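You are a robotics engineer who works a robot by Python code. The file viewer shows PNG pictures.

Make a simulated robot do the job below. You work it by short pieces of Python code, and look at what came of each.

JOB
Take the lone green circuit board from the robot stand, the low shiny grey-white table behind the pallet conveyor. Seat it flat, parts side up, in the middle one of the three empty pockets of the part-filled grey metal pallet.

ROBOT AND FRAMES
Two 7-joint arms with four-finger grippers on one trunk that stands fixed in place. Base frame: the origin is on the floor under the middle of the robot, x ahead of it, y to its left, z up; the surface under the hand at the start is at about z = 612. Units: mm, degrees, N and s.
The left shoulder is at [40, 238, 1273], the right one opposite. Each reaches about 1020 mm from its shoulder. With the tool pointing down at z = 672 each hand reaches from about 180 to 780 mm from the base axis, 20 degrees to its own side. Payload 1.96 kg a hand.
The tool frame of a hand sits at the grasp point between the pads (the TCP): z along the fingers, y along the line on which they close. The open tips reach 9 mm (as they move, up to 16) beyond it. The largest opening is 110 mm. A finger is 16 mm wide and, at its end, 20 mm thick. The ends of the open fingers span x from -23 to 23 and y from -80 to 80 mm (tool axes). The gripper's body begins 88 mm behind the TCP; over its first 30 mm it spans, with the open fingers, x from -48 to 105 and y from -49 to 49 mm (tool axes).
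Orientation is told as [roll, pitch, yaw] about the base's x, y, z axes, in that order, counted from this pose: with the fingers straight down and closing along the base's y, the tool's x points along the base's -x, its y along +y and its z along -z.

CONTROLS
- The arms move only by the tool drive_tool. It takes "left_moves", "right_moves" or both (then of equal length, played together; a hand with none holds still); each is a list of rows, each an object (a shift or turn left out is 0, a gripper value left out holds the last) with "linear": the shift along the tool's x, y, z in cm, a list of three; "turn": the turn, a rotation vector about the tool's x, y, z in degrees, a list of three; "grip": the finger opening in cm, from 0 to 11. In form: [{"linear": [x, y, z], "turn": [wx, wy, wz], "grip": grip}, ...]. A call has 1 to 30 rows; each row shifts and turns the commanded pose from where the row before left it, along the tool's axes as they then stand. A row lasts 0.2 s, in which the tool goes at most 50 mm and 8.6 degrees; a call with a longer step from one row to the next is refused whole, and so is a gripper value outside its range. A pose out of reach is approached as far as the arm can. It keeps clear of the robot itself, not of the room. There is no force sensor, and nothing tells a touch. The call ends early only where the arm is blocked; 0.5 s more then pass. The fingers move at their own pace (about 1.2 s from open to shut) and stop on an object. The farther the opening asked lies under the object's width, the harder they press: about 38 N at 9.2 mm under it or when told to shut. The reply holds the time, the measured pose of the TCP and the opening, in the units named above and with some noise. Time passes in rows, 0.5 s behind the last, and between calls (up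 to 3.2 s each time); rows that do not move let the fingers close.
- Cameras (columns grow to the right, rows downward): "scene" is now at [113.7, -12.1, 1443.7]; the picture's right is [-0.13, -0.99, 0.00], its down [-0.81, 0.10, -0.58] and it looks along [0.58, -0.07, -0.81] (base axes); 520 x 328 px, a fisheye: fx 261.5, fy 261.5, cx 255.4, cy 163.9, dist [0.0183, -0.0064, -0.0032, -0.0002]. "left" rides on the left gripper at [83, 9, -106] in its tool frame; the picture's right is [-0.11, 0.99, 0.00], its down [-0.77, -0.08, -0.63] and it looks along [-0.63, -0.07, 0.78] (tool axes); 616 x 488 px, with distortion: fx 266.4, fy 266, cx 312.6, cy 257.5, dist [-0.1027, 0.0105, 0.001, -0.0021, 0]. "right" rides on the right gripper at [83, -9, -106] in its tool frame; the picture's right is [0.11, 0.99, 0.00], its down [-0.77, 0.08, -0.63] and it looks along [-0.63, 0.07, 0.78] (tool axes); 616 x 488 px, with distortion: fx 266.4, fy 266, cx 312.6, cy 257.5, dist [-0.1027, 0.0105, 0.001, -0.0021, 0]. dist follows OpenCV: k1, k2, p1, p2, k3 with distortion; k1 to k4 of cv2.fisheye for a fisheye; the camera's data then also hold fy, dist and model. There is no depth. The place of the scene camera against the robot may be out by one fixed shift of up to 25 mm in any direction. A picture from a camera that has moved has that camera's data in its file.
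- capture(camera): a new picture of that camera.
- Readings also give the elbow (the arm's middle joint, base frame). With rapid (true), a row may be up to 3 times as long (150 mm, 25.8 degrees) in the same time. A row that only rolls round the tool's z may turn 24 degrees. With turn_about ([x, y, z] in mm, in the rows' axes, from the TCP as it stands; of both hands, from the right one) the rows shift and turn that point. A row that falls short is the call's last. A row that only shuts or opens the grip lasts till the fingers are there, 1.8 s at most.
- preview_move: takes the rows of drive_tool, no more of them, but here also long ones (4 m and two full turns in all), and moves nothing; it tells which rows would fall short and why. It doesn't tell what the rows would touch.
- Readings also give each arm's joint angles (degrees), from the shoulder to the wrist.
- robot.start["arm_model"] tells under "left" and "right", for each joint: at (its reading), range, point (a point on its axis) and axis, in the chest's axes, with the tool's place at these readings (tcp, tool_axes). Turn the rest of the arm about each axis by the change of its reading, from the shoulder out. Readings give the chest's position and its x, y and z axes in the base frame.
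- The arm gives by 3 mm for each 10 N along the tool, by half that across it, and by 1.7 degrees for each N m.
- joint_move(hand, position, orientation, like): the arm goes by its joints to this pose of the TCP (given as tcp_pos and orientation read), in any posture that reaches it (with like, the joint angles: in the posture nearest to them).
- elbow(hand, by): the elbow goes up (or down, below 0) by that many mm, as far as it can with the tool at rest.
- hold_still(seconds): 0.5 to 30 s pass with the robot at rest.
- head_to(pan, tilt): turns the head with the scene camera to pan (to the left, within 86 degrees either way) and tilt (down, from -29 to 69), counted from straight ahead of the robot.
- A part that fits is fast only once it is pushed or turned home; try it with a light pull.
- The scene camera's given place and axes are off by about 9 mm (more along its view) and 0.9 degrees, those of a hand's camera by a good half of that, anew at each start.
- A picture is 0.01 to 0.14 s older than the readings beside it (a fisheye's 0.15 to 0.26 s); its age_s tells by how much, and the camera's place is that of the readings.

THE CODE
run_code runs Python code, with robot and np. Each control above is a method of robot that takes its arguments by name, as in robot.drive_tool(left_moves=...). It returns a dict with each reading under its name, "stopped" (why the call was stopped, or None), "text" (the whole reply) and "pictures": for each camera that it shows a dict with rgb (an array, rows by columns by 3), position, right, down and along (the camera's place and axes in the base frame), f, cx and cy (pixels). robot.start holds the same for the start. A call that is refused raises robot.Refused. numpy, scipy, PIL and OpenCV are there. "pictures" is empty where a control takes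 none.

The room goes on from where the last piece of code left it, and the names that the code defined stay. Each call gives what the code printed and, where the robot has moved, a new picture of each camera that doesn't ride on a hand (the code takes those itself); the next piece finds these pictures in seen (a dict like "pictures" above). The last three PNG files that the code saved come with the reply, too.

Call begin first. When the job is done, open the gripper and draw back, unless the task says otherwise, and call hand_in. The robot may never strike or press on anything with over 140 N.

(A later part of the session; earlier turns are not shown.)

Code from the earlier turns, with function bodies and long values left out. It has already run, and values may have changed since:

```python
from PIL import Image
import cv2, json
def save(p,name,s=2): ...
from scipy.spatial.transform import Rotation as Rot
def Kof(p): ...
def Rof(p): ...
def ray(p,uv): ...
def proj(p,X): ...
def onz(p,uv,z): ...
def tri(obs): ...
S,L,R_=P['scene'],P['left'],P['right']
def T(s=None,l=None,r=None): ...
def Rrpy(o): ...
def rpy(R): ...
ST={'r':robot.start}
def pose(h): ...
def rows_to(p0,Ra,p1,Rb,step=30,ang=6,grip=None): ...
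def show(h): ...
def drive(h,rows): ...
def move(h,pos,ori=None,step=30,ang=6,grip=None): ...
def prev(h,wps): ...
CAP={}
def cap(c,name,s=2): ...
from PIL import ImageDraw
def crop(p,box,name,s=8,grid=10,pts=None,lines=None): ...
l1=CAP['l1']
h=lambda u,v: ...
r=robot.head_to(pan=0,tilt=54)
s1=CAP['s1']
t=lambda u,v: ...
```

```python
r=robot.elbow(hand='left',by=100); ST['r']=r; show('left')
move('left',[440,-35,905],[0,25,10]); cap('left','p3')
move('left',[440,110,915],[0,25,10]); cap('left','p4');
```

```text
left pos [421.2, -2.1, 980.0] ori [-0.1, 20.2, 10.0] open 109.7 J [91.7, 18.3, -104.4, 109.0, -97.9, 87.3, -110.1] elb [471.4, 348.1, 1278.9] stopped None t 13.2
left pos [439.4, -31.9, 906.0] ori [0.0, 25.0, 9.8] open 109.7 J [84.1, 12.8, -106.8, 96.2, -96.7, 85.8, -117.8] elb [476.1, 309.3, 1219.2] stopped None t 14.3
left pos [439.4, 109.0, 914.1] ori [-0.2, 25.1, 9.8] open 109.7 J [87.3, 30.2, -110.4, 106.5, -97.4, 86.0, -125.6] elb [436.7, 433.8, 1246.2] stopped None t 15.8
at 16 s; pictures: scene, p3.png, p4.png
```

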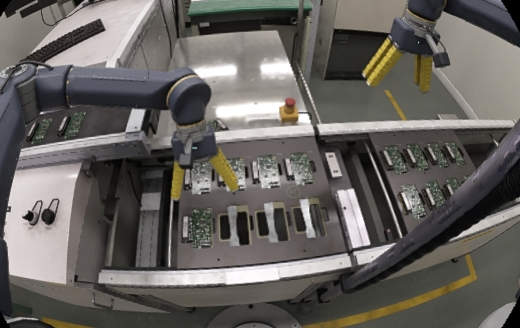

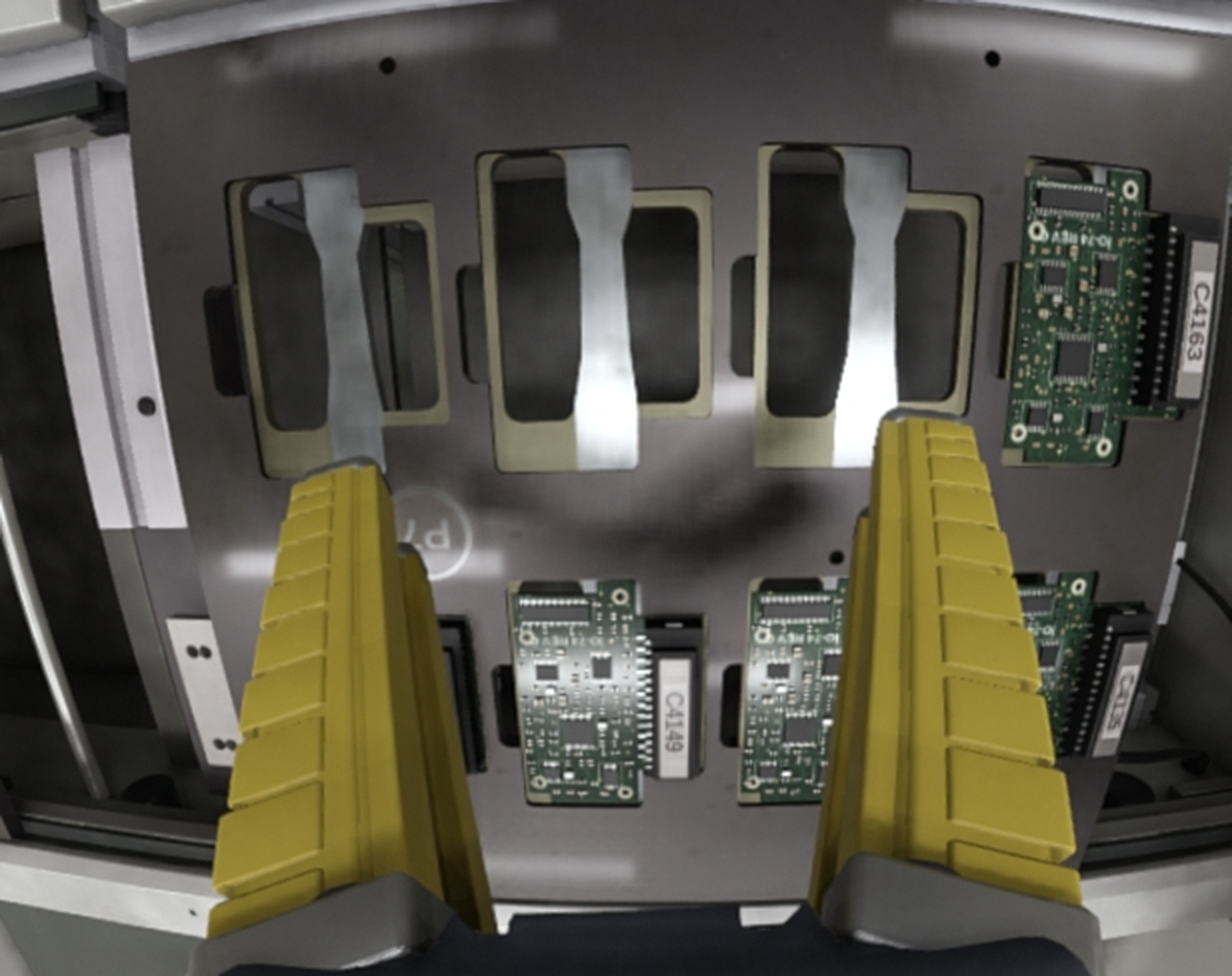

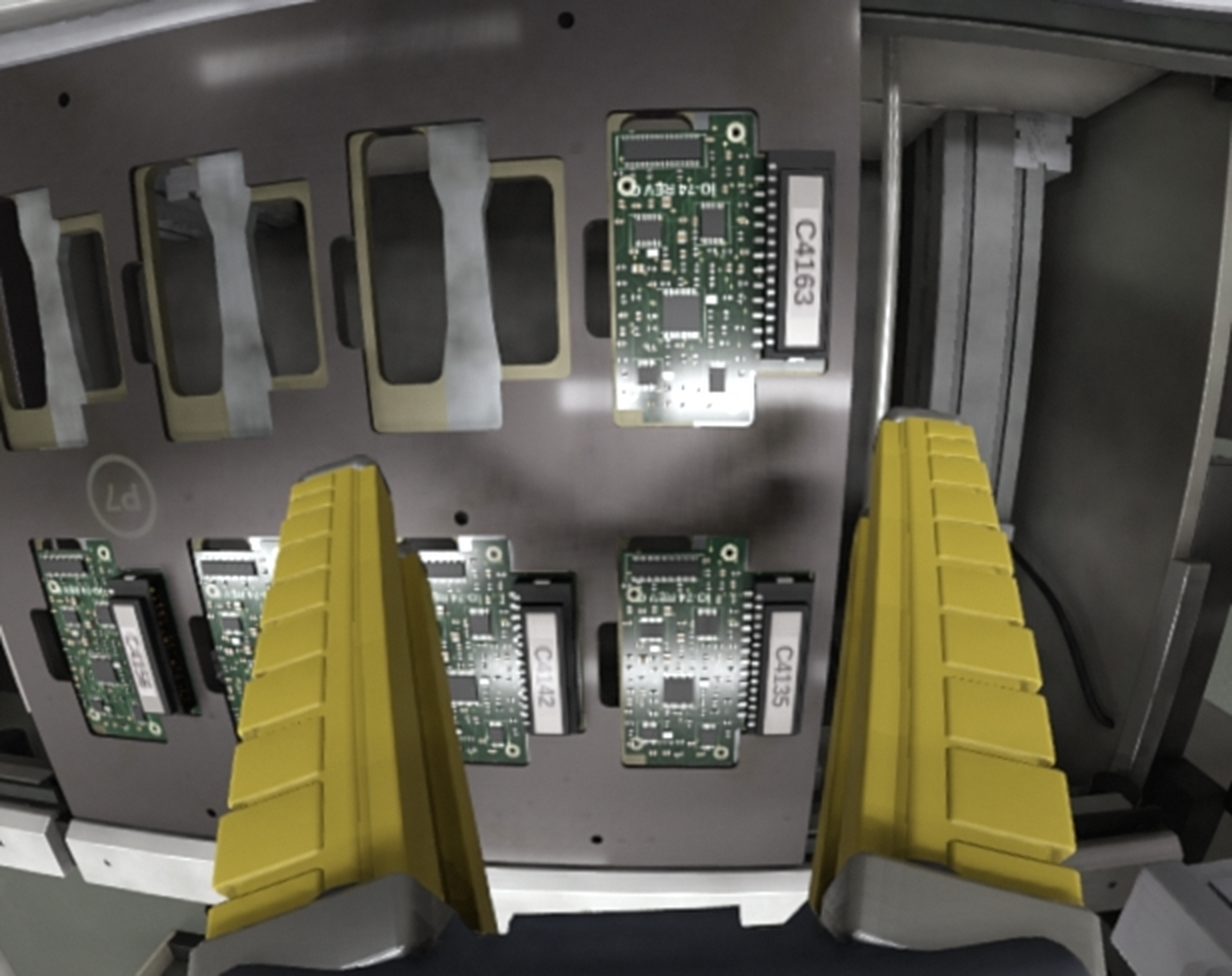

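```python
prev('left',[([420,60,930],[0,10,55]),([410,70,915],[0,5,100]),([410,50,915],[0,0,190]),([400,30,915],[0,0,275])])
move('left',[420,40,930],[0,10,55]); cap('left','p5')
move('left',[400,70,915],[0,5,100]); cap('left','p6');
```

```text
every row is in reach
left pos [420.0, 40.2, 929.2] ori [0.0, 10.2, 55.4] open 110.0 J [85.3, 26.8, -104.4, 121.3, -120.8, 82.0, -53.3] elb [446.3, 408.4, 1232.5] stopped None t 17.8
left pos [400.6, 70.2, 915.7] ori [0.0, 4.6, 99.9] open 110.0 J [80.0, 29.4, -101.9, 128.9, -137.3, 93.7, -6.3] elb [435.5, 428.6, 1196.8] stopped None t 19.9
at 20 s; pictures: scene, p5.png, p6.png
```

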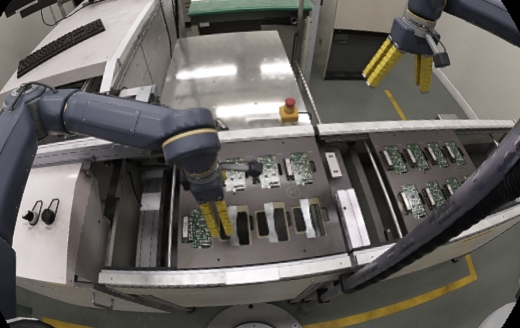

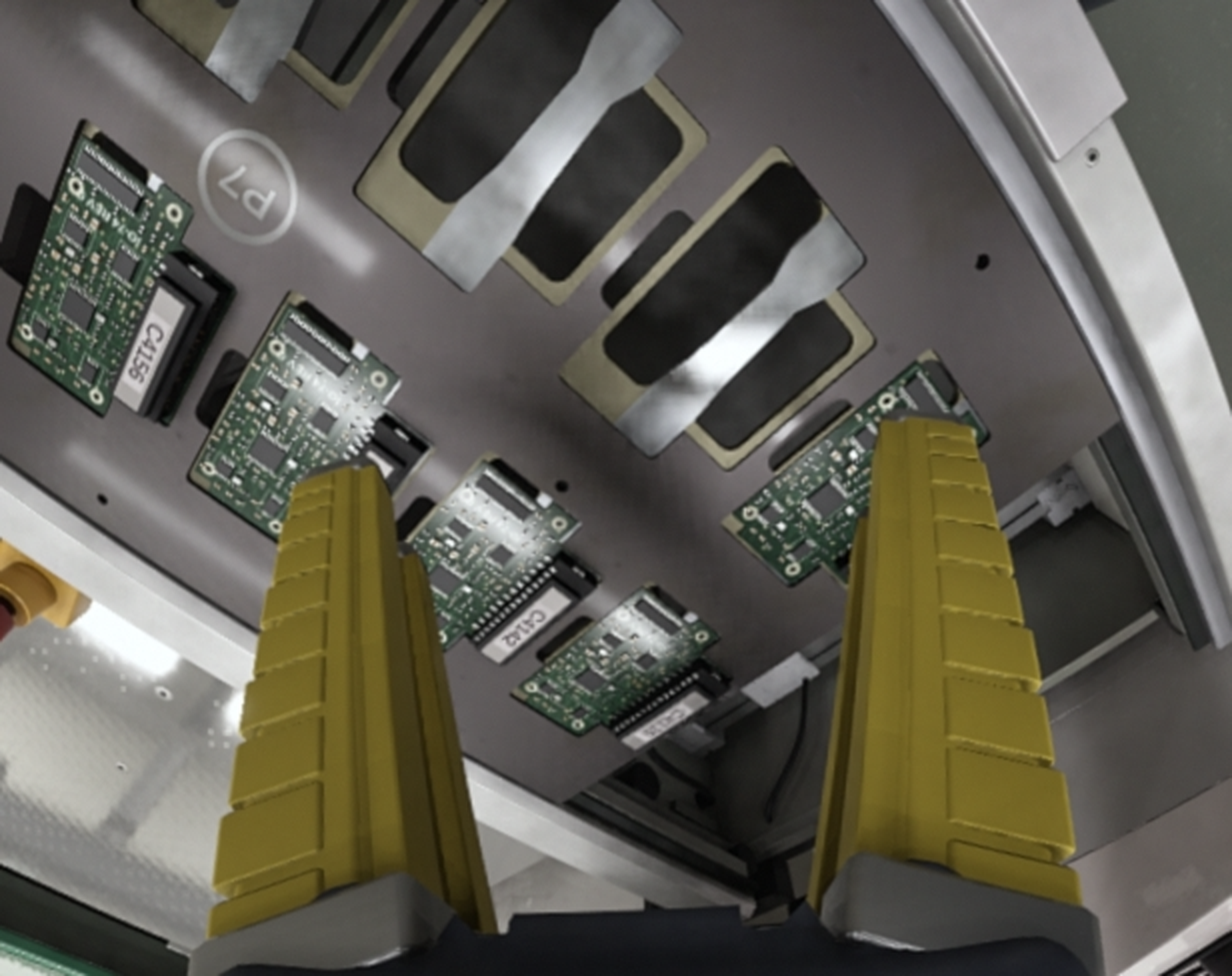

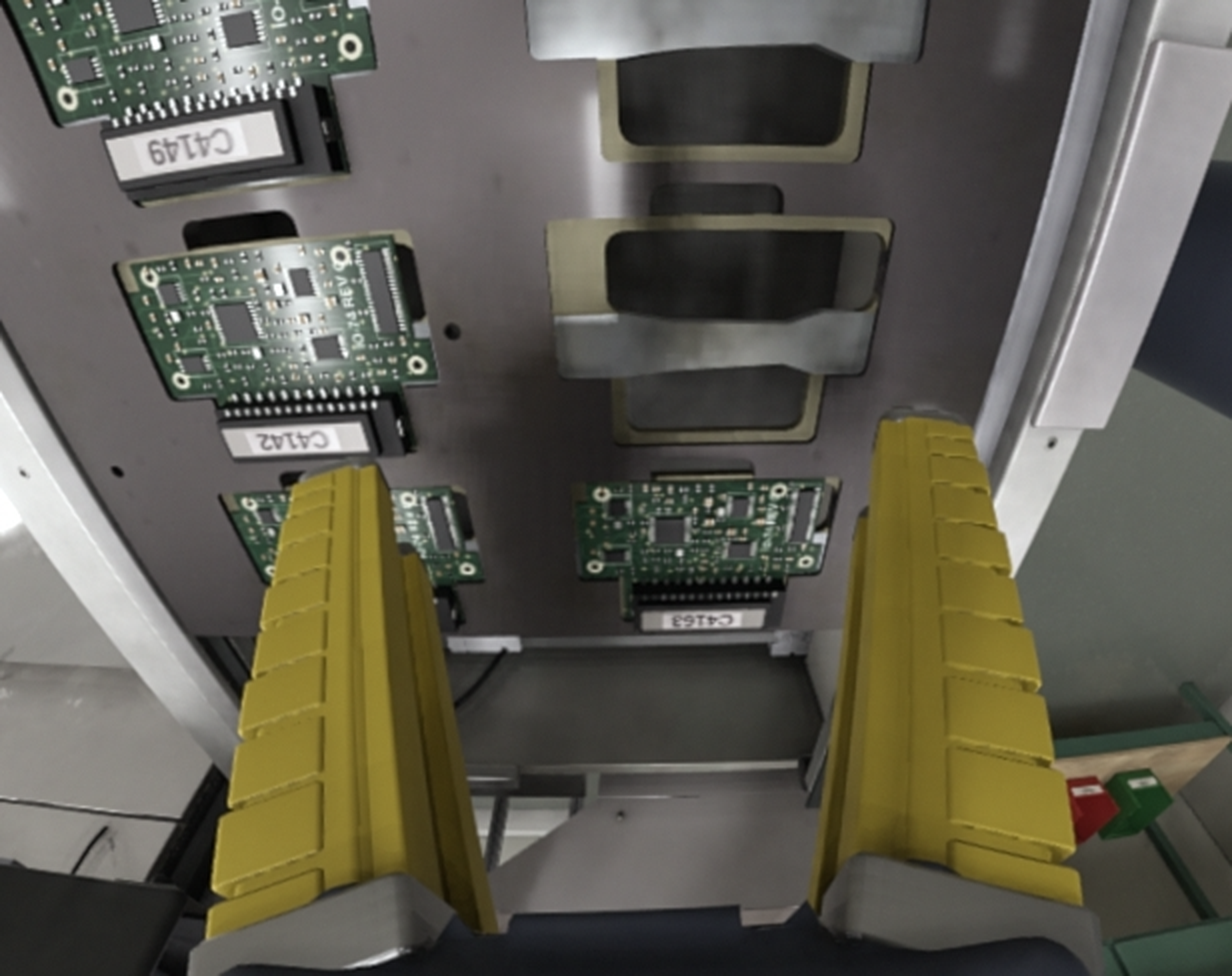

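```python
move('left',[400,60,930],[0,0,145]); cap('left','p7')
move('left',[400,50,915],[0,0,190]); cap('left','p8');
move('left',[410,40,915],[0,0,275]); cap('left','p9');
```

```text
left pos [399.8, 59.6, 929.4] ori [-0.1, 0.5, 144.8] open 110.0 J [75.9, 25.9, -94.3, 127.6, -141.8, 108.8, 32.1] elb [437.5, 403.8, 1167.8] stopped None t 22.0
left pos [398.7, 50.0, 915.7] ori [0.1, -0.1, -169.8] open 110.0 J [67.7, 24.7, -87.1, 125.8, -150.4, 118.7, 69.4] elb [424.4, 390.3, 1117.0] stopped None t 24.0
left pos [411.7, 39.8, 916.9] ori [-0.1, -0.2, -85.0] open 110.0 J [64.6, 23.1, -82.7, 123.2, -154.5, 124.0, 148.3] elb [421.9, 383.5, 1095.7] stopped None t 27.4
at 27 s; pictures: scene, p7.png, p8.png, p9.png
```

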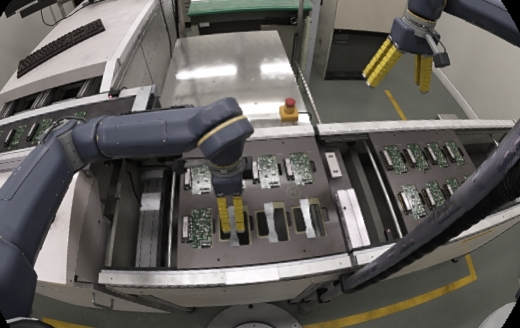

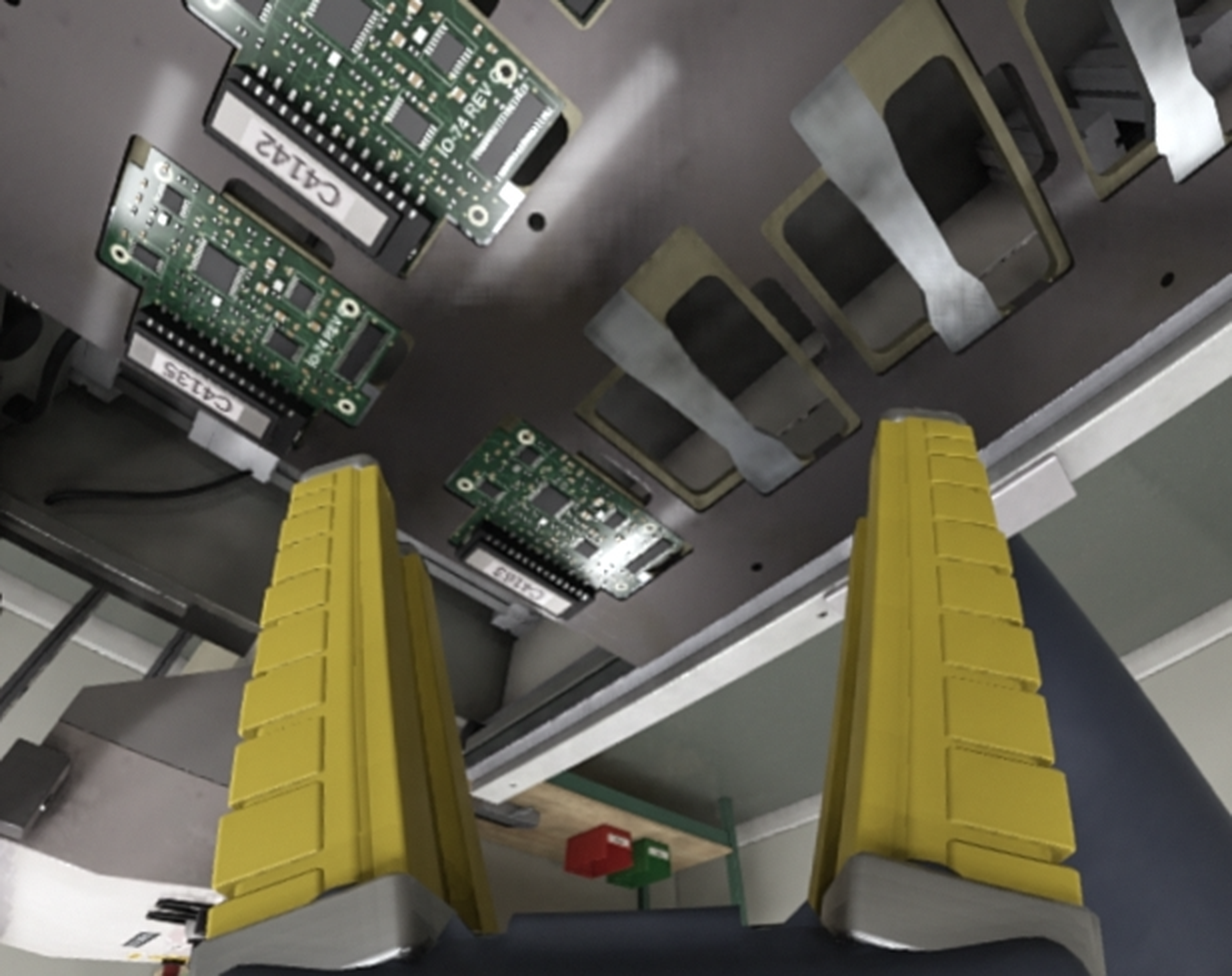

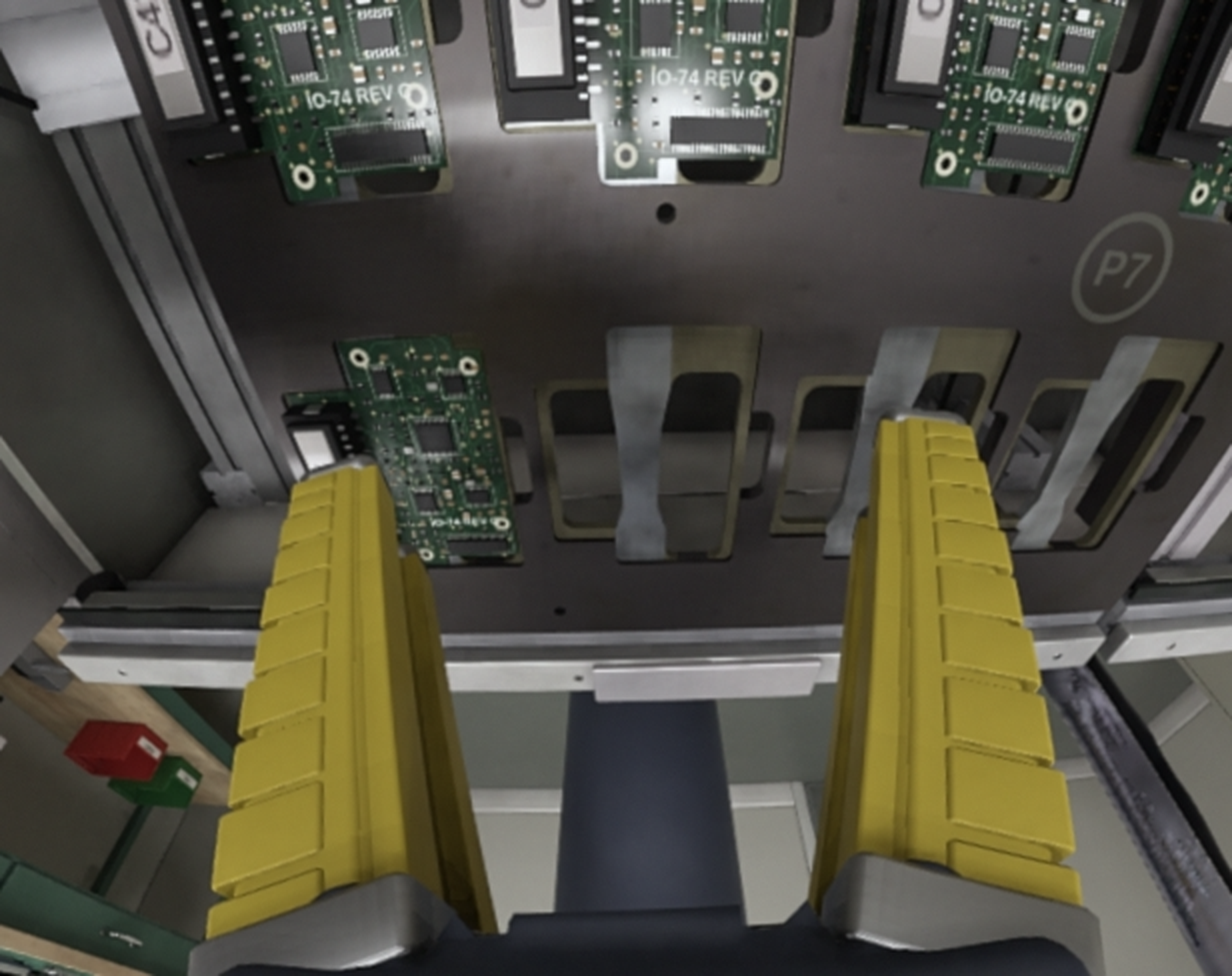

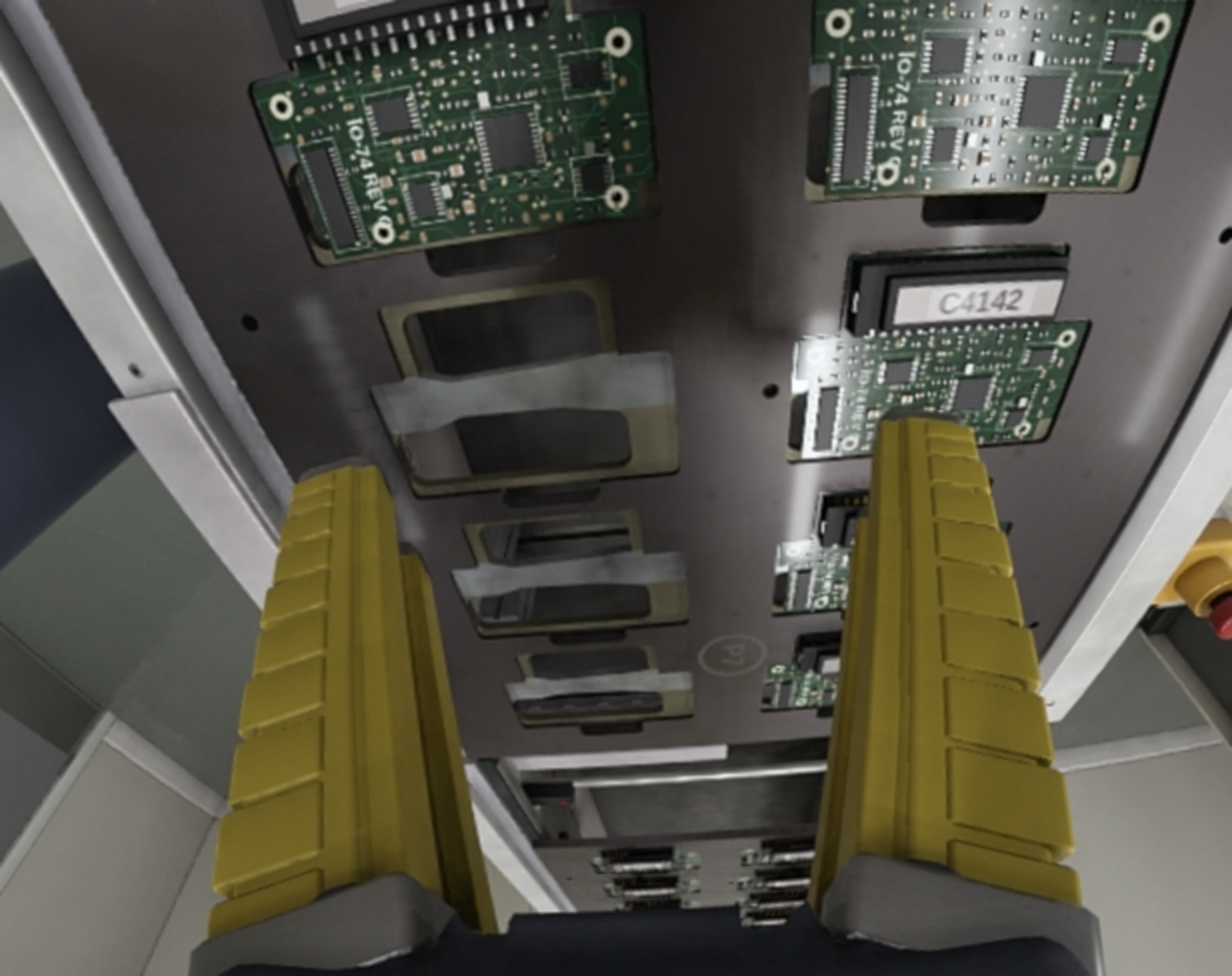

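```python
r=robot.elbow(hand='left',by=150); ST['r']=r; show('left')
move('left',[450,40,1000],[0,0,220])
obs={
'H1':{'p2':(378,159),'p3':(388,65),'p4':(64,99),'p7':(1168,279)},
'H2':{'p2':(830,143),'p3':(992,59),'p4':(566,20),'p5':(982,262),'p7':(756,567),'p8':(560,611),'p9':(250,322)},
'H3':{'p1':(644,311),'p2':(715,516),'p3':(837,557),'p4':(461,518),'p5':(562,486),'p6':(452,331),'p7':(537,221),'p8':(666,213),'p9':(770,391),'L0':(314,273)},
'H4':{'p1':(717,555),'p2':(780,751),'p4':(597,839),'p6':(117,471),'l1':(529,120),'L0':(461,468)},
'H5':{'p4':(211,813),'p5':(102,499),'l1':(212,216),'L0':(237,497)},
'0a':{'p1':(829,62),'p2':(944,239),'p3':(1130,189),'p4':(736,132),'p6':(806,562),'p7':(622,585),'p8':(427,554),'p9':(281,105)},
'0b':{'p1':(762,92),'p2':(864,274),'p3':(1037,231),'p4':(627,185),'p5':(887,400),'p6':(779,491),'p8':(503,523),'p9':(383,232)},
'0c':{'p1':(759,227),'p2':(851,426),'p3':(1019,433),'p5':(751,513),'p6':(602,494),'p7':(526,437),'p8':(468,366),'p9':(617,197)},
'0d':{'p1':(823,236),'p3':(1103,447),'p5':(793,568),'p6':(595,566),'p7':(465,484),'p8':(359,357),'p9':(618,41)},
'1a':{'p3':(1077,587),'p4':(729,552),'p6':(467,569),'p7':(345,406),'p8':(304,177),'p9':(838,22)},
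'1b':{'p4':(633,593),'p6':(408,499),'p7':(349,308),'p8':(416,96),'p9':(888,172)},
'1c':{'p4':(637,743),'p7':(164,170),'p9':(1105,168),'p6':(249,504)},
'1d':{'p4':(721,752),'p7':(119,254),'p9':(1159,26),'p1':(805,485),'p5':(578,727)},
'2a':{'p2':(736,542),'p4':(494,553),'p5':(559,524),'p6':(417,365),'p7':(478,215),'p8':(625,155)},
'2b':{'p3':(763,634),'p6':(341,255),'p7':(506,70),'p8':(766,84),'p9':(850,442)},
'2c':{'p1':(606,480),'p2':(664,680),'p3':(752,782),'p6':(150,276),'p9':(1022,429),'l1':(364,44)},
'2d':{'p1':(664,486),'p4':(512,750),'p6':(181,380),'p9':(1067,338),'l1':(435,34)},
'3a':{'p1':(510,341),'p2':(561,544),'p3':(620,596),'p5':(379,379),'p6':(350,46),'p8':(945,163)},
'3b':{'p3':(527,635),'p4':(212,591),'p5':(277,347),'p8':(1076,110)},
'3c':{'p3':(539,782),'p5':(208,469),'l1':(216,101)},
'3d':{'p2':(571,688),'p3':(626,792),'p6':(67,98),'l1':(277,88),'p1':(523,489)},
'4a':{'p1':(363,348),'p4':(104,553),'p5':(174,212),'p8':(1199,193)},
'4c':{'p4':(94,715),'p5':(27,331),'l1':(92,156)},
'4d':{'p5':(97,397),'l1':(143,143),'p4':(156,724)},
}
def refine(p,uv,kind):
    g=cv2.cvtColor(p['rgb'],cv2.COLOR_RGB2GRAY).astype(np.float32)
    uv=np.array(uv,float)
    # point-symmetry refinement
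    rad=4.5
    yy,xx=np.mgrid[-rad:rad+.01:.5,-rad:rad+.01:.5]; m=xx**2+yy**2<=rad**2
    xx=xx[m];yy=yy[m]
    from scipy.ndimage import map_coordinates as mc
    best=None
    for dx in np.arange(-1,1.01,.1):
        for dy in np.arange(-1,1.01,.1):
            a=mc(g,[uv[1]+dy+yy,uv[0]+dx+xx],order=1,mode='nearest'); b=a[::-1]
            c=np.corrcoef(a,b)[0,1]
            if best is None or c>best[0]: best=(c,dx,dy)
    return uv+best[1:],best[0]
OB=[]
for k,v in obs.items():
    for n,uv in v.items():
        u,c=refine(CAP[n],h(*uv),k[0]); 
        if c<0.6: u=np.array(h(*uv))
        OB.append((k,n,u,c))
print(np.round([o[3] for o in OB],2).tolist())
L['tcp']=(np.array(robot.start['left_tcp_pos']),Rrpy(robot.start['left_orientation']))
for n in ['L0','l1']+['p%d'%i for i in range(1,10)]:
    p=CAP[n];t_,R=p['tcp']; print(n,R.T@(p['position']-t_),np.round(Rot.from_matrix(R.T@Rof(p)).as_rotvec(degrees=True),2).tolist())
```

```text
left pos [410.0, 40.6, 914.8] ori [0.1, 0.1, -85.2] open 110.0 J [85.6, 21.2, -107.4, 123.3, -131.4, 91.6, 171.9] elb [463.0, 367.0, 1229.7] stopped None t 28.8
left pos [449.6, 37.7, 1000.6] ori [0.1, 0.1, -139.8] open 110.0 J [98.0, 21.5, -107.0, 120.0, -116.4, 88.2, 111.9] elb [463.2, 370.3, 1323.8] stopped None t 31.2
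[0.9, 0.98, 0.99, 0.99, 0.87, 0.98, 0.95, 0.95, 0.98, 0.99, 0.99, 0.81, 0.98, 0.98, 0.97, 0.96, 0.82, 0.97, 0.81, 0.96, 0.98, 0.96, 0.99, 0.99, 0.99, 0.99, 0.98, 0.99, 0.99, 0.99, 0.97, 0.94, 0.93, 0.98, 0.97, 0.92, 0.06, 0.81, 0.99, 0.66, 0.72, 0.91, 0.98, 0.87, 0.92, 0.86, 0.98, 0.79, 0.72, 0.89, 0.84, 0.85, 0.73, 0.8, 0.95, 0.78, 0.96, 0.82, 0.86, 0.93, 0.98, 1.0, 0.93, 0.9, 0.92, 0.95, 1.0, 0.99, 0.8, 0.52, 0.91, 0.97, 0.99, 0.8, -0.04, 0.79, 0.83, 0.82, 0.94, 1.0, 0.84, 0.47, 0.93, 0.82, 0.78, 0.98, 0.97, 0.99, 0.69, 0.97, 0.99, 0.99, 0.83, 0.88, 0.73, 0.83, 0.74, 0.87, 0.74, 0.88, 0.84, 0.83, 0.99, 0.93, 0.92, 0.89, 0.95, 0.85, 1.0, 0.99, 0.6, 0.81, 0.87, 0.98, 0.85, 0.74, 0.82, 0.82, 0.91, 0.99, 0.91, 0.36, 0.92, 0.94, 0.98, 0.99, 0.77, 0.8, 0.86, 0.94, 0.96, 0.38]
L0 [  83.8    7.6 -105. ] [-29.41, -32.34, 91.95]
l1 [  82.9    9.6 -105.7] [-29.39, -32.7, 91.83]
p1 [  83.3    8.3 -106.7] [-29.02, -32.66, 91.98]
p2 [  82.5    9.7 -106.8] [-29.37, -32.6, 92.16]
p3 [  83.2    6.3 -105.4] [-29.37, -32.63, 91.96]
p4 [  82.2    9.8 -105.9] [-29.25, -32.78, 91.87]
p5 [  82.8    7.9 -106.5] [-29.23, -32.71, 91.92]
p6 [  83.9    9.6 -106. ] [-29.24, -32.59, 92.08]
p7 [  82.4   10.  -106.2] [-29.23, -32.59, 91.93]
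p8 [  84.1   10.5 -106. ] [-29.27, -32.71, 92.0]
p9 [  82.7   10.  -105.2] [-29.13, -32.59, 92.01]
at 31 s; pictures: scene
```

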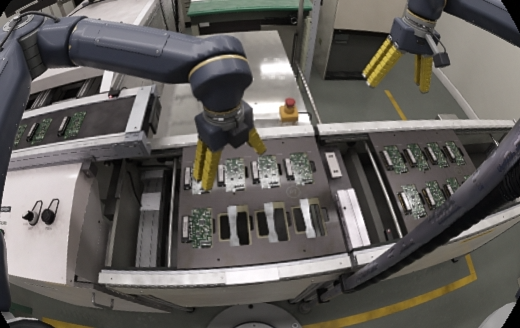

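```python
from scipy.optimize import least_squares
def corr(p,x):
    q=dict(p); R=Rof(p); q['position']=p['position']+R@x[:3]
    R2=R@Rot.from_rotvec(np.radians(x[3:6])).as_matrix(); q['right'],q['down'],q['along']=R2.T; return q
def BA(OB,sp=0.7,sr=0.15,ff=False):
    names=sorted({o[1] for o in OB}); keys=sorted({o[0] for o in OB})
    X0=np.array([tri([(CAP[o[1]],o[2]) for o in OB if o[0]==k])[0] for k in keys])
    byv={n:([keys.index(o[0]) for o in OB if o[1]==n],np.array([o[2] for o in OB if o[1]==n]),np.array([0.25 if o[3]>.6 else .6 for o in OB if o[1]==n])) for n in names}
    nv=len(names)
    def cams(x):
        return {n:corr(corr(CAP[n],x[:6]),x[6+6*i:12+6*i]) for i,n in enumerate(names)}
    def f(x):
        X=x[6+6*nv:].reshape(-1,3); C=cams(x); res=[]
        for n in names:
            idx,uv,w=byv[n]; res.append(((proj(C[n],X[idx])-uv)/w[:,None]).ravel())
        res.append((x[6:6+6*nv].reshape(-1,6)/([sp]*3+[sr]*3)).ravel()); res.append(x[:6]/([5]*3+[.6]*3))
        return np.concatenate(res)
    s=least_squares(f,np.r_[np.zeros(6+6*nv),X0.ravel()],loss='soft_l1',f_scale=2)
    x=s.x; cov=np.linalg.inv(s.jac.T@s.jac)
    print('he',np.round(x[:6],2).tolist(),'sd',np.round(np.sqrt(np.diag(cov))[:6],2).tolist(),'rms',np.sqrt(np.mean(s.fun[:2*len(OB)]**2))*.25)
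    for i,n in enumerate(names): print(n,np.round(x[6+6*i:12+6*i],2).tolist())
    return x[:6],cams(x),dict(zip(keys,x[6+6*nv:].reshape(-1,3)))
HE,C,LM=BA(OB)
for k in LM: print(k,LM[k])
```

```text
he [-3.12, -4.33, -0.92, -0.37, 0.69, -0.07] sd [0.32, 0.94, 1.52, 0.07, 0.1, 0.13] rms 0.11697856946591516
L0 [0.02, 0.3, -0.18, -0.11, -0.07, 0.02]
l1 [0.05, 0.18, 0.03, -0.04, -0.0, -0.02]
p1 [0.58, 0.12, 0.46, -0.1, 0.22, 0.04]
p2 [-0.09, -0.99, -0.13, -0.04, 0.09, -0.07]
p3 [0.81, 0.51, 0.04, 0.17, -0.04, 0.02]
p4 [-0.69, -0.09, -0.18, 0.13, -0.01, -0.0]
p5 [0.17, -0.17, -0.06, 0.04, -0.04, 0.05]
p6 [-0.45, 0.34, 0.15, 0.04, 0.01, -0.08]
p7 [0.21, -0.45, -0.94, -0.04, -0.0, -0.02]
p8 [-0.07, -0.05, 0.32, 0.03, 0.01, -0.03]
p9 [-0.56, 0.07, 0.36, -0.09, -0.07, 0.08]
0a [318.7 132.4 848.9]
0b [339.4  97.2 849.1]
0c [409.1 104.2 849.2]
0d [410.3 141.6 848.9]
1a [466.1 147.2 849.2]
1b [486.8 112.1 849.2]
1c [556.6 119.1 849.1]
1d [557.6 156.4 849.5]
2a [475.4  55.7 849.2]
2b [496.   20.6 849. ]
2c [565.8  27.7 849.1]
2d [567.1  64.9 849. ]
3a [484.7 -35.8 848.9]
3b [505.3 -70.9 849. ]
3c [575.2 -63.8 849. ]
3d [576.4 -26.6 848.9]
4a [ 494.  -127.2  849.1]
4c [ 584.4 -155.4  849.1]
4d [ 585.5 -118.1  848.9]
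H1 [ 306.4 -125.9  850.2]
H2 [286.3  72.9 850.2]
H3 [461.6  43.1 850.4]
H4 [612.2 105.6 850.7]
H5 [632.5 -93.8 850.6]
at 31 s; pictures: none, as the robot has not moved
```

```python
v=LM['4a']-LM['1a']; TH=np.degrees(np.arctan2(v[0],-v[1])); print(TH,np.linalg.norm(v)/3)
v=LM['1c']+LM['1d']+LM['1a']+LM['1b']-LM['0a']-LM['0b']-LM['0c']-LM['0d']; print(np.degrees(np.arctan2(v[1],v[0])),np.linalg.norm(v)/4)
Rz=lambda a:Rot.from_euler('z',a,degrees=True).as_matrix()
# board frame: origin mean of rings of seated board, x along the long axis, y toward the connector, z=0 board top
RP=Rz(TH); O0=np.mean([LM['0'+k] for k in 'abcd'],0); O0[2]=849.05
BM={k:np.mean([RP.T@(LM[b+k]-np.mean([LM[b+j] for j in 'abcd'],0)) for b in '0123'],0) for k in 'abcd'}
print(BM,O0)
def ortho(p,O,R,xr,yr,z=0,s=8,name=None,grid=10,lines=None):
    xs=np.arange(xr[0],xr[1],1/s); ys=np.arange(yr[0],yr[1],1/s)
    Y,X=np.meshgrid(ys,xs)
    Pw=O+np.stack([X,Y,np.full_like(X,z)],-1).reshape(-1,3)@R.T
    uv=proj(p,Pw).reshape(X.shape+(2,)).astype(np.float32)
    a=cv2.remap(p['rgb'],uv[...,0],uv[...,1],cv2.INTER_CUBIC)
    a=(255*(a/255.)**0.7).astype(np.uint8)
    im=Image.fromarray(a); d=ImageDraw.Draw(im)
    if grid:
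        for y in range(int(np.ceil(yr[0]/grid))*grid,int(yr[1]),grid):
            u=(y-yr[0])*s; d.line([(u,0),(u,8)],fill='yellow'); d.text((u+2,8),str(y),fill='yellow')
        for x in range(int(np.ceil(xr[0]/grid))*grid,int(xr[1]),grid):
            u=(x-xr[0])*s; d.line([(0,u),(8,u)],fill='yellow'); d.text((10,u-4),str(x),fill='yellow')
    if lines is not None:
        for l in lines: d.line([((q[1]-yr[0])*s,(q[0]-xr[0])*s) for q in l],fill='red')
    if name: im.save(name)
    return im
def hcat(ims,name):
    W=sum(i.width for i in ims);H=max(i.height for i in ims);o=Image.new('RGB',(W,H));x=0
    for i in ims:o.paste(i,(x,0));x+=i.width
    o.save(name)
OT=O0+RP@[0,-184,0]
hcat([ortho(C['p4'],O0,RP,(-65,55),(-40,60)),ortho(C['p3'],OT,RP,(-65,55),(-40,60),z=1.3)],'a.png')
hcat([ortho(C['p9'],O0,RP,(-65,55),(-40,60)),ortho(C['p7'],OT,RP,(-65,55),(-40,60),z=1.3)],'b.png')
def gam(p,g=.5):
    q=dict(p); q['rgb']=(255*(p['rgb']/255.)**g).astype(np.uint8); return q
hcat([crop(gam(C['p5']),(45,110,130,220),None,7),crop(gam(C['p8']),(410,0,490,110),None,7)],'c.png')
```

```text
5.792063034524614 91.93767815103224
5.73971133764594 148.17811433187185
{'a': array([-49.1,  18.5,  -0. ]), 'b': array([-32.1, -18.5,  -0. ]), 'c': array([ 38.1, -18.5,   0. ]), 'd': array([43. , 18.5,  0. ])} [369.4 118.9 849. ]
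at 31 s; pictures: a.png, b.png, c.png
```

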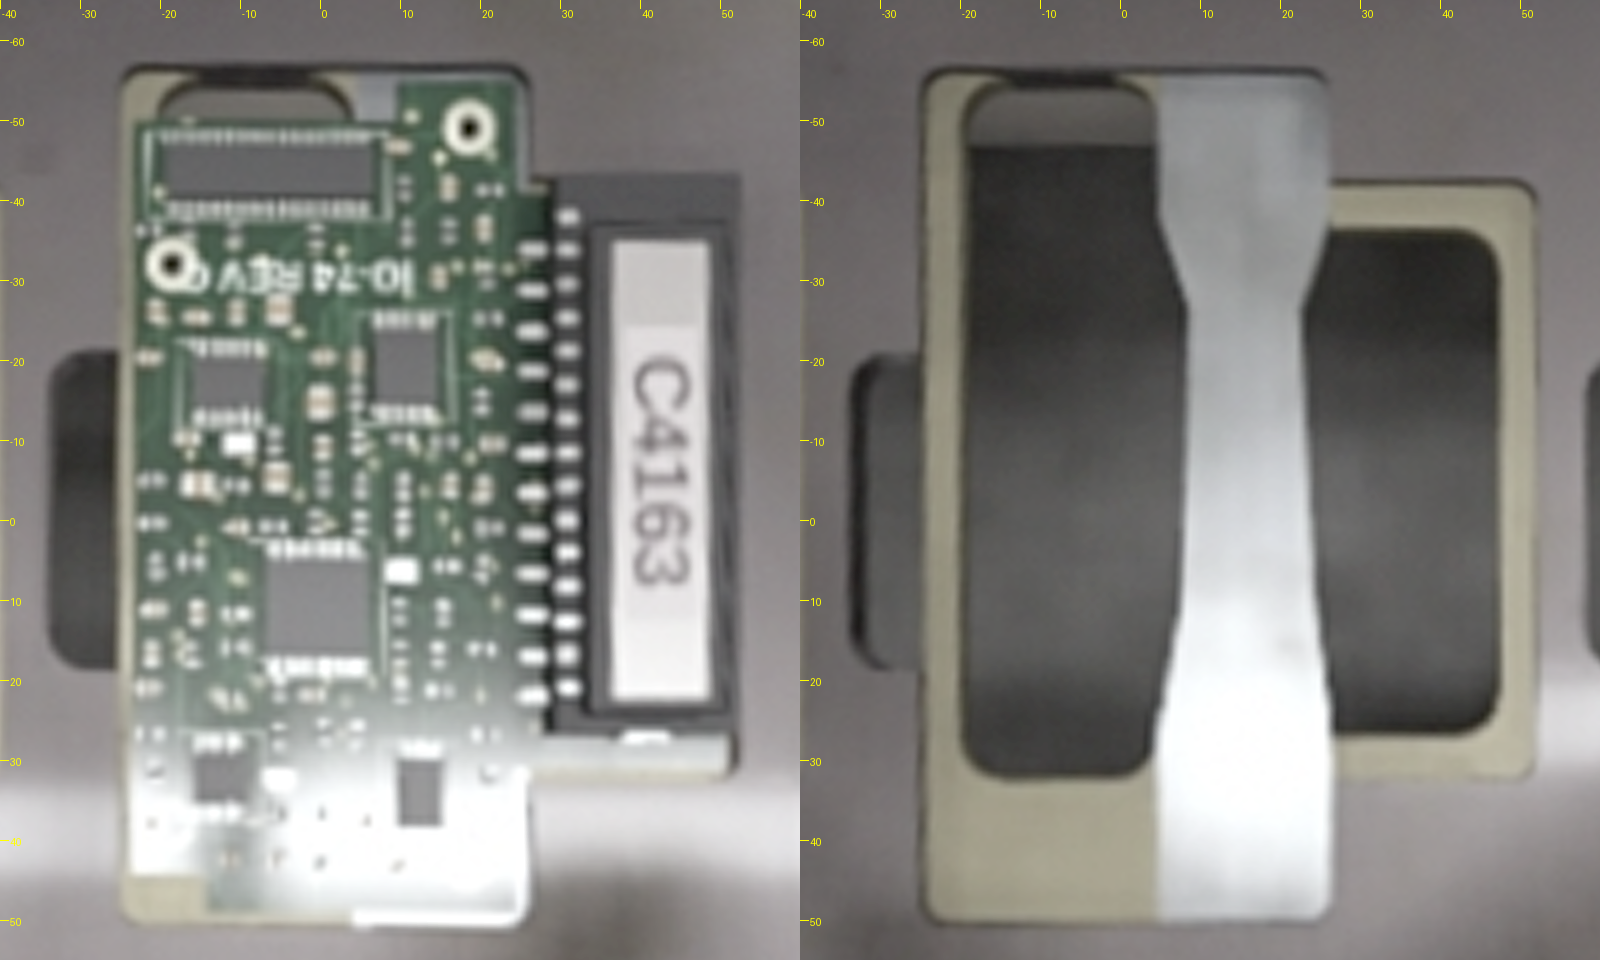

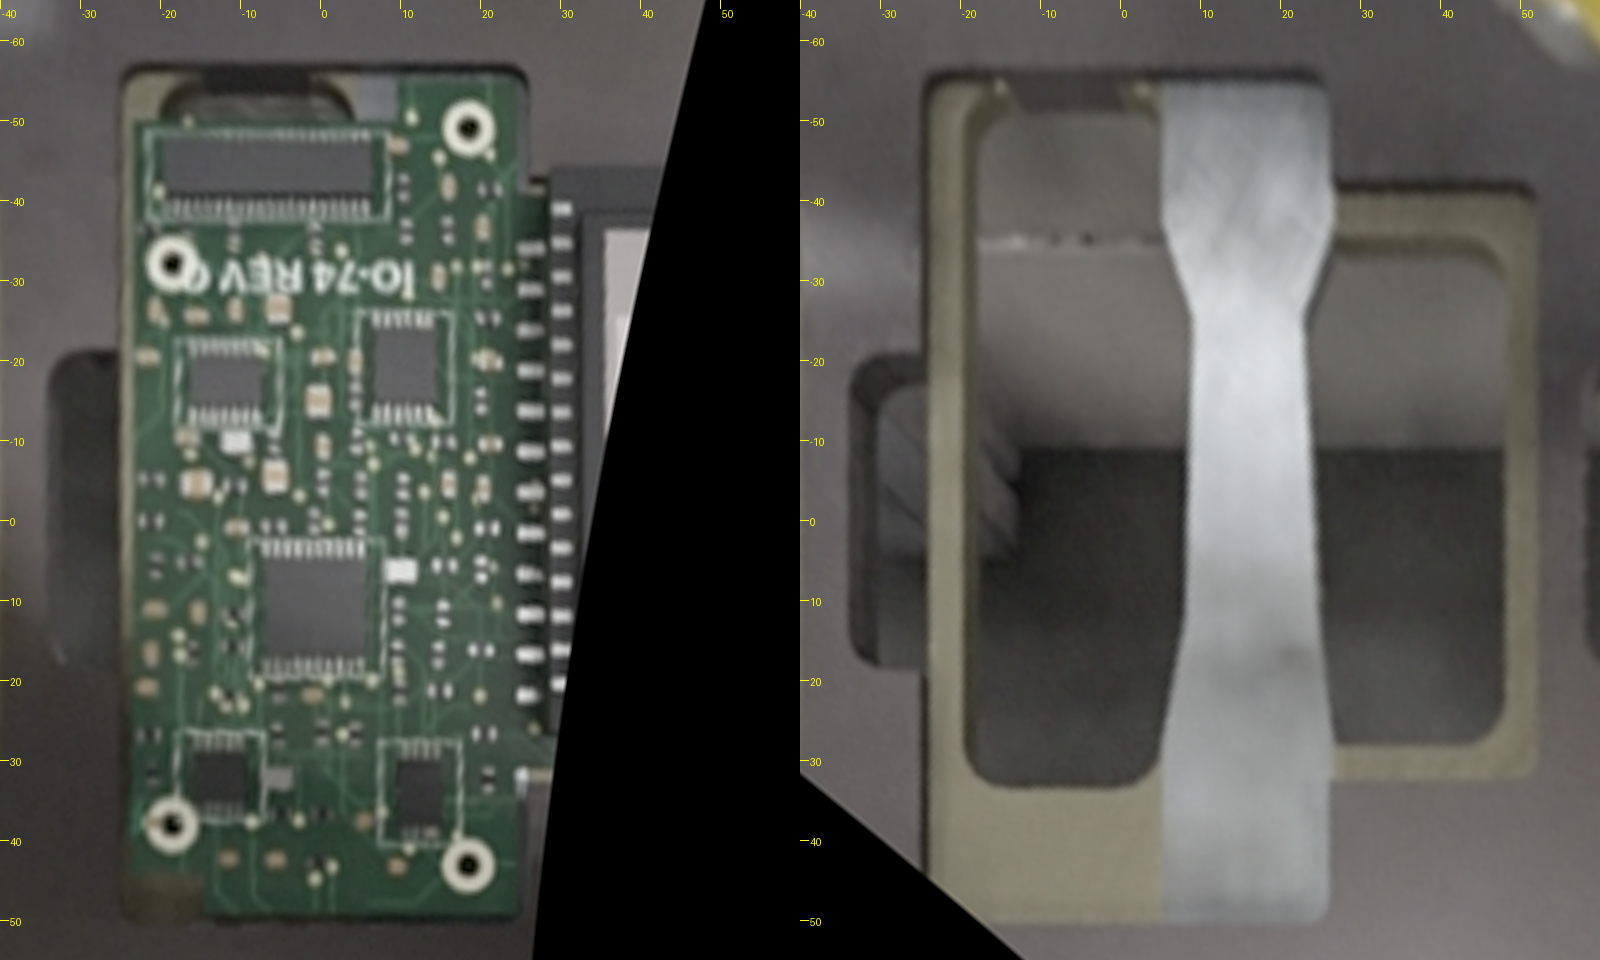

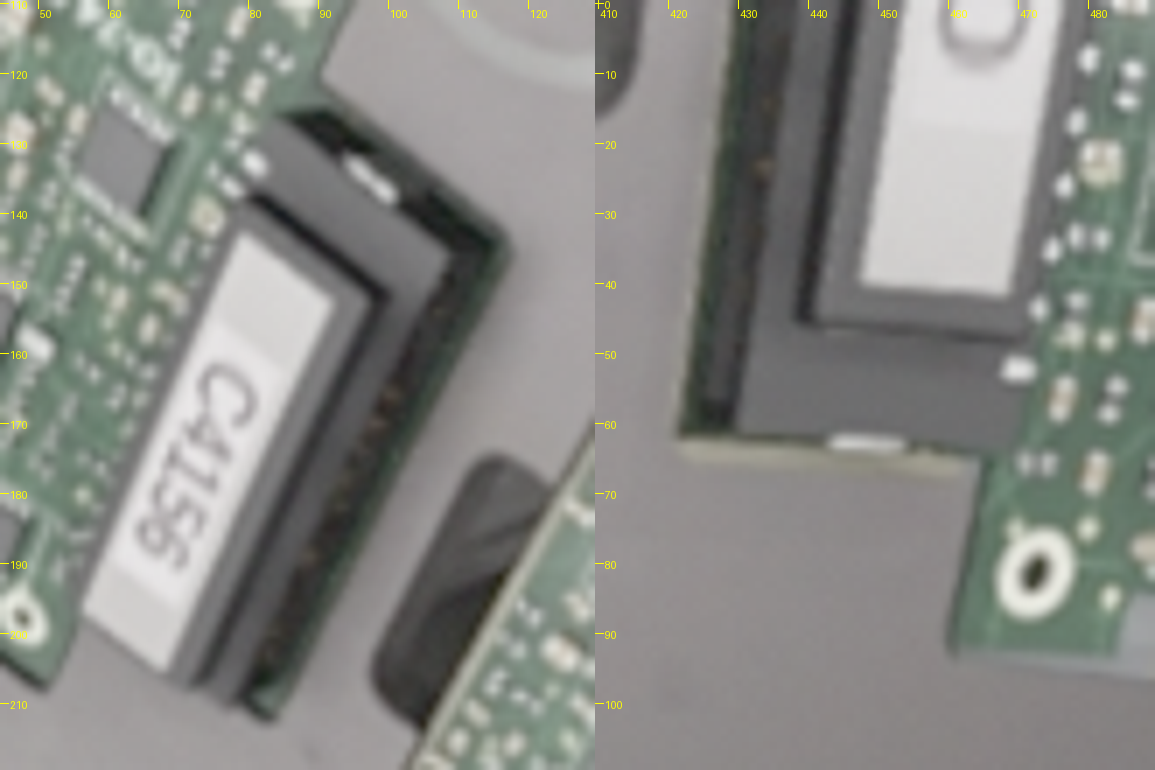

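```python
OFF={0:O0,1:O0+RP@[148.18,0,0]}
for i in (2,3,4): OFF[i]=OFF[1]+RP@[0,-91.94*(i-1),0]
OT=O0+RP@[0,-183.9,0]
def inb(p,O,R):
    q=dict(p); q['position']=R.T@(p['position']-O); q['right'],q['down'],q['along']=(R.T@Rof(p)).T; return q
a5,a8,a4=inb(C['p5'],OFF[4],RP),inb(C['p8'],OFF[3],RP),inb(C['p4'],O0,RP)
o4=lambda y,x:(a4,proj(a4,[x,y,0]))
print('label near inner',tri([(a5,(79,143)),(a8,(468.7,41.5)),o4(36.4,-35)]))
print('label near outer',tri([(a5,(92.5,152)),(a8,(447.5,40.3)),o4(48.6,-35)]))
print('label far outer',tri([(a5,(68,205)),o4(48.6,22)]))
print('top near outer',tri([(a5,(96.5,151.5)),(a8,(440.8,45.3)),o4(50.5,-37.5)]))
print('top near inner',tri([(a5,(78.5,138.5)),o4(34.3,-37.5)]))
print('base near outer',tri([(a5,(108.5,146)),(a8,(429.7,61)),o4(52.4,-43.4)]))
print('base near inner',tri([(a5,(84,126.5)),o4(29.3,-43.3)]))
hcat([crop(gam(C['p6']),(95,180,225,240),None,7),crop(gam(C['p8']),(130,180,200,245),None,7)],'a.png')
hcat([crop(gam(C['p3']),(550,90,616,220),None,7),crop(gam(C['p4']),(40,270,110,370),None,8)],'b.png')
```

```text
label near inner (array([-30.,  33.,  14.]), [[-0.2, -0.2], [-0.2, 0.0], [0.1, 0.1]])
label near outer (array([-30.4,  44. ,  13.6]), [[-0.1, 0.5], [-0.5, 0.3], [-0.5, -0.3]])
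label far outer (array([22.7, 44. , 13.9]), [[0.1, 0.3], [-0.3, -0.3]])
top near outer (array([-32.8,  46.3,  13. ]), [[0.3, 0.4], [0.5, 0.3], [-0.1, 0.0]])
top near inner (array([-32.5,  31.2,  13.6]), [[-0.1, -0.2], [0.2, 0.2]])
base near outer (array([-40. ,  49.5,   8.8]), [[-0.0, 0.0], [-0.1, -0.1], [-0.0, -0.1]])
base near inner (array([-39.8,  27.8,   8.3]), [[-0.2, -0.5], [0.4, 0.4]])
at 31 s; pictures: a.png, b.png
```

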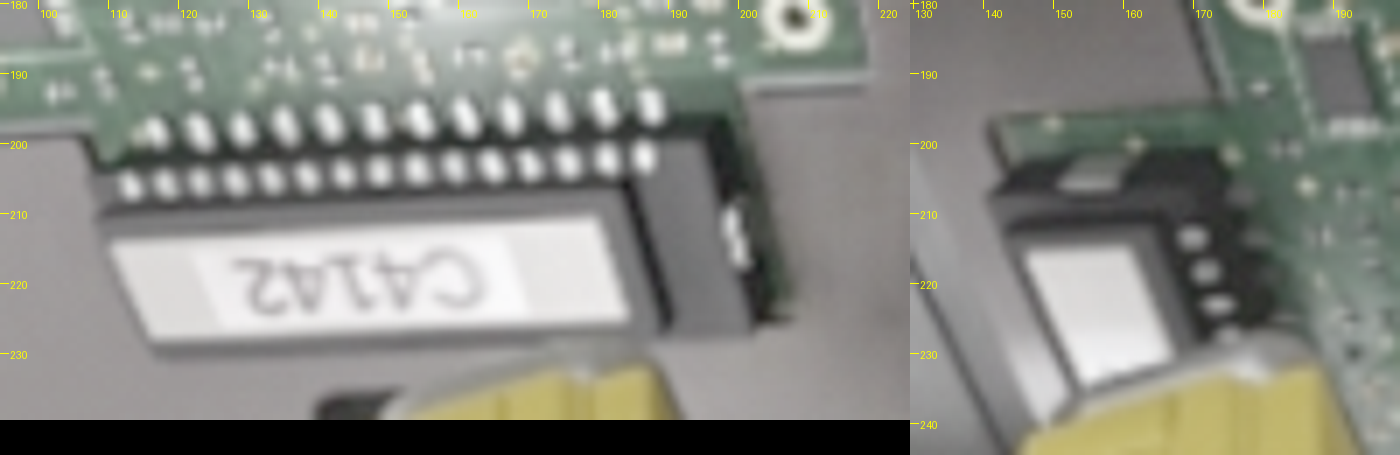

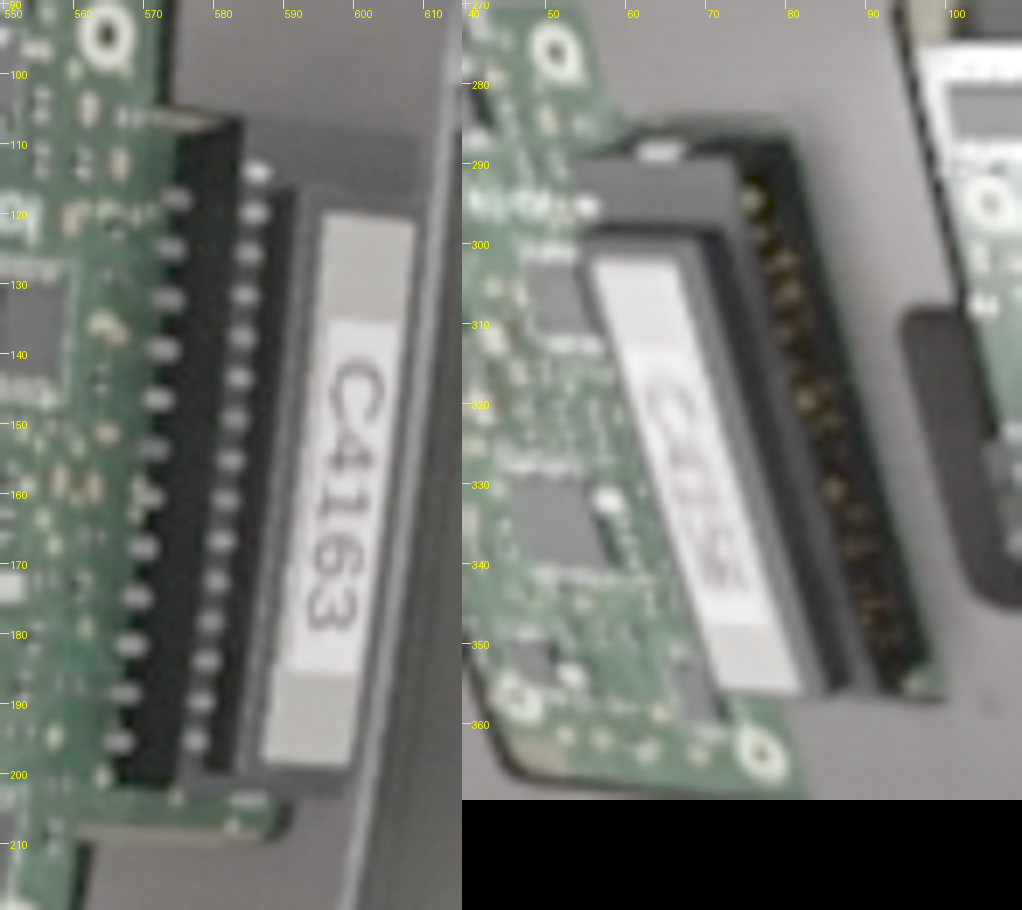

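```python
def grip(h,g,n=1):
    r=drive(h,[{'grip':g}]*n); show(h); return r
# camera in the tool frame
TT=[];RR=[]
for n in ['L0','l1']+['p%d'%i for i in range(1,10)]:
    p=CAP[n];t_,R=p['tcp'];TT.append(R.T@(p['position']-t_));RR.append(R.T@Rof(p))
Tc0=np.array([83.,9,-106]); Rc0=Rot.from_matrix(RR).mean().as_matrix(); print(np.mean(TT,0),Rc0.T.round(3).tolist())
def intool(p):
    q=dict(p);q['position']=Tc0.copy();q['right'],q['down'],q['along']=Rc0.T; return corr(q,HE)
def toolpose(p):
    R=Rof(p)@Rc0.T; return p['position']-R@Tc0,R
cap('left','g110')
grip('left',4.0); cap('left','g40')
grip('left',2.15); cap('left','g21')
Rx_=np.array([[0,0,1.],[0,1,0],[1,0,0]]).T
hcat([ortho(intool(CAP['g21']),np.array([23.,0,0]),Rx_,(-70,30),(-50,50),s=7),ortho(intool(CAP['g40']),np.array([23.,0,0]),Rx_,(-70,30),(-50,50),s=7)],'a.png')
print(intool(CAP['g21'])['position'])
```

```text
[  83.1    9.  -105.9] [[-0.106, 0.994, 0.001], [-0.772, -0.082, -0.63], [-0.626, -0.068, 0.777]]
left pos [449.6, 37.7, 1000.6] ori [0.1, 0.1, -139.9] open 41.1 J [98.0, 21.5, -106.9, 120.0, -116.4, 88.2, 111.8] elb [463.2, 370.3, 1323.8] stopped None t 32.5
left pos [449.6, 37.7, 1000.6] ori [0.1, 0.1, -139.9] open 22.2 J [98.0, 21.5, -106.9, 120.0, -116.4, 88.2, 111.8] elb [463.2, 370.3, 1323.8] stopped None t 33.5
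[  87.3    6.3 -104. ]
at 34 s; pictures: scene, g40.png, g21.png, a.png
```

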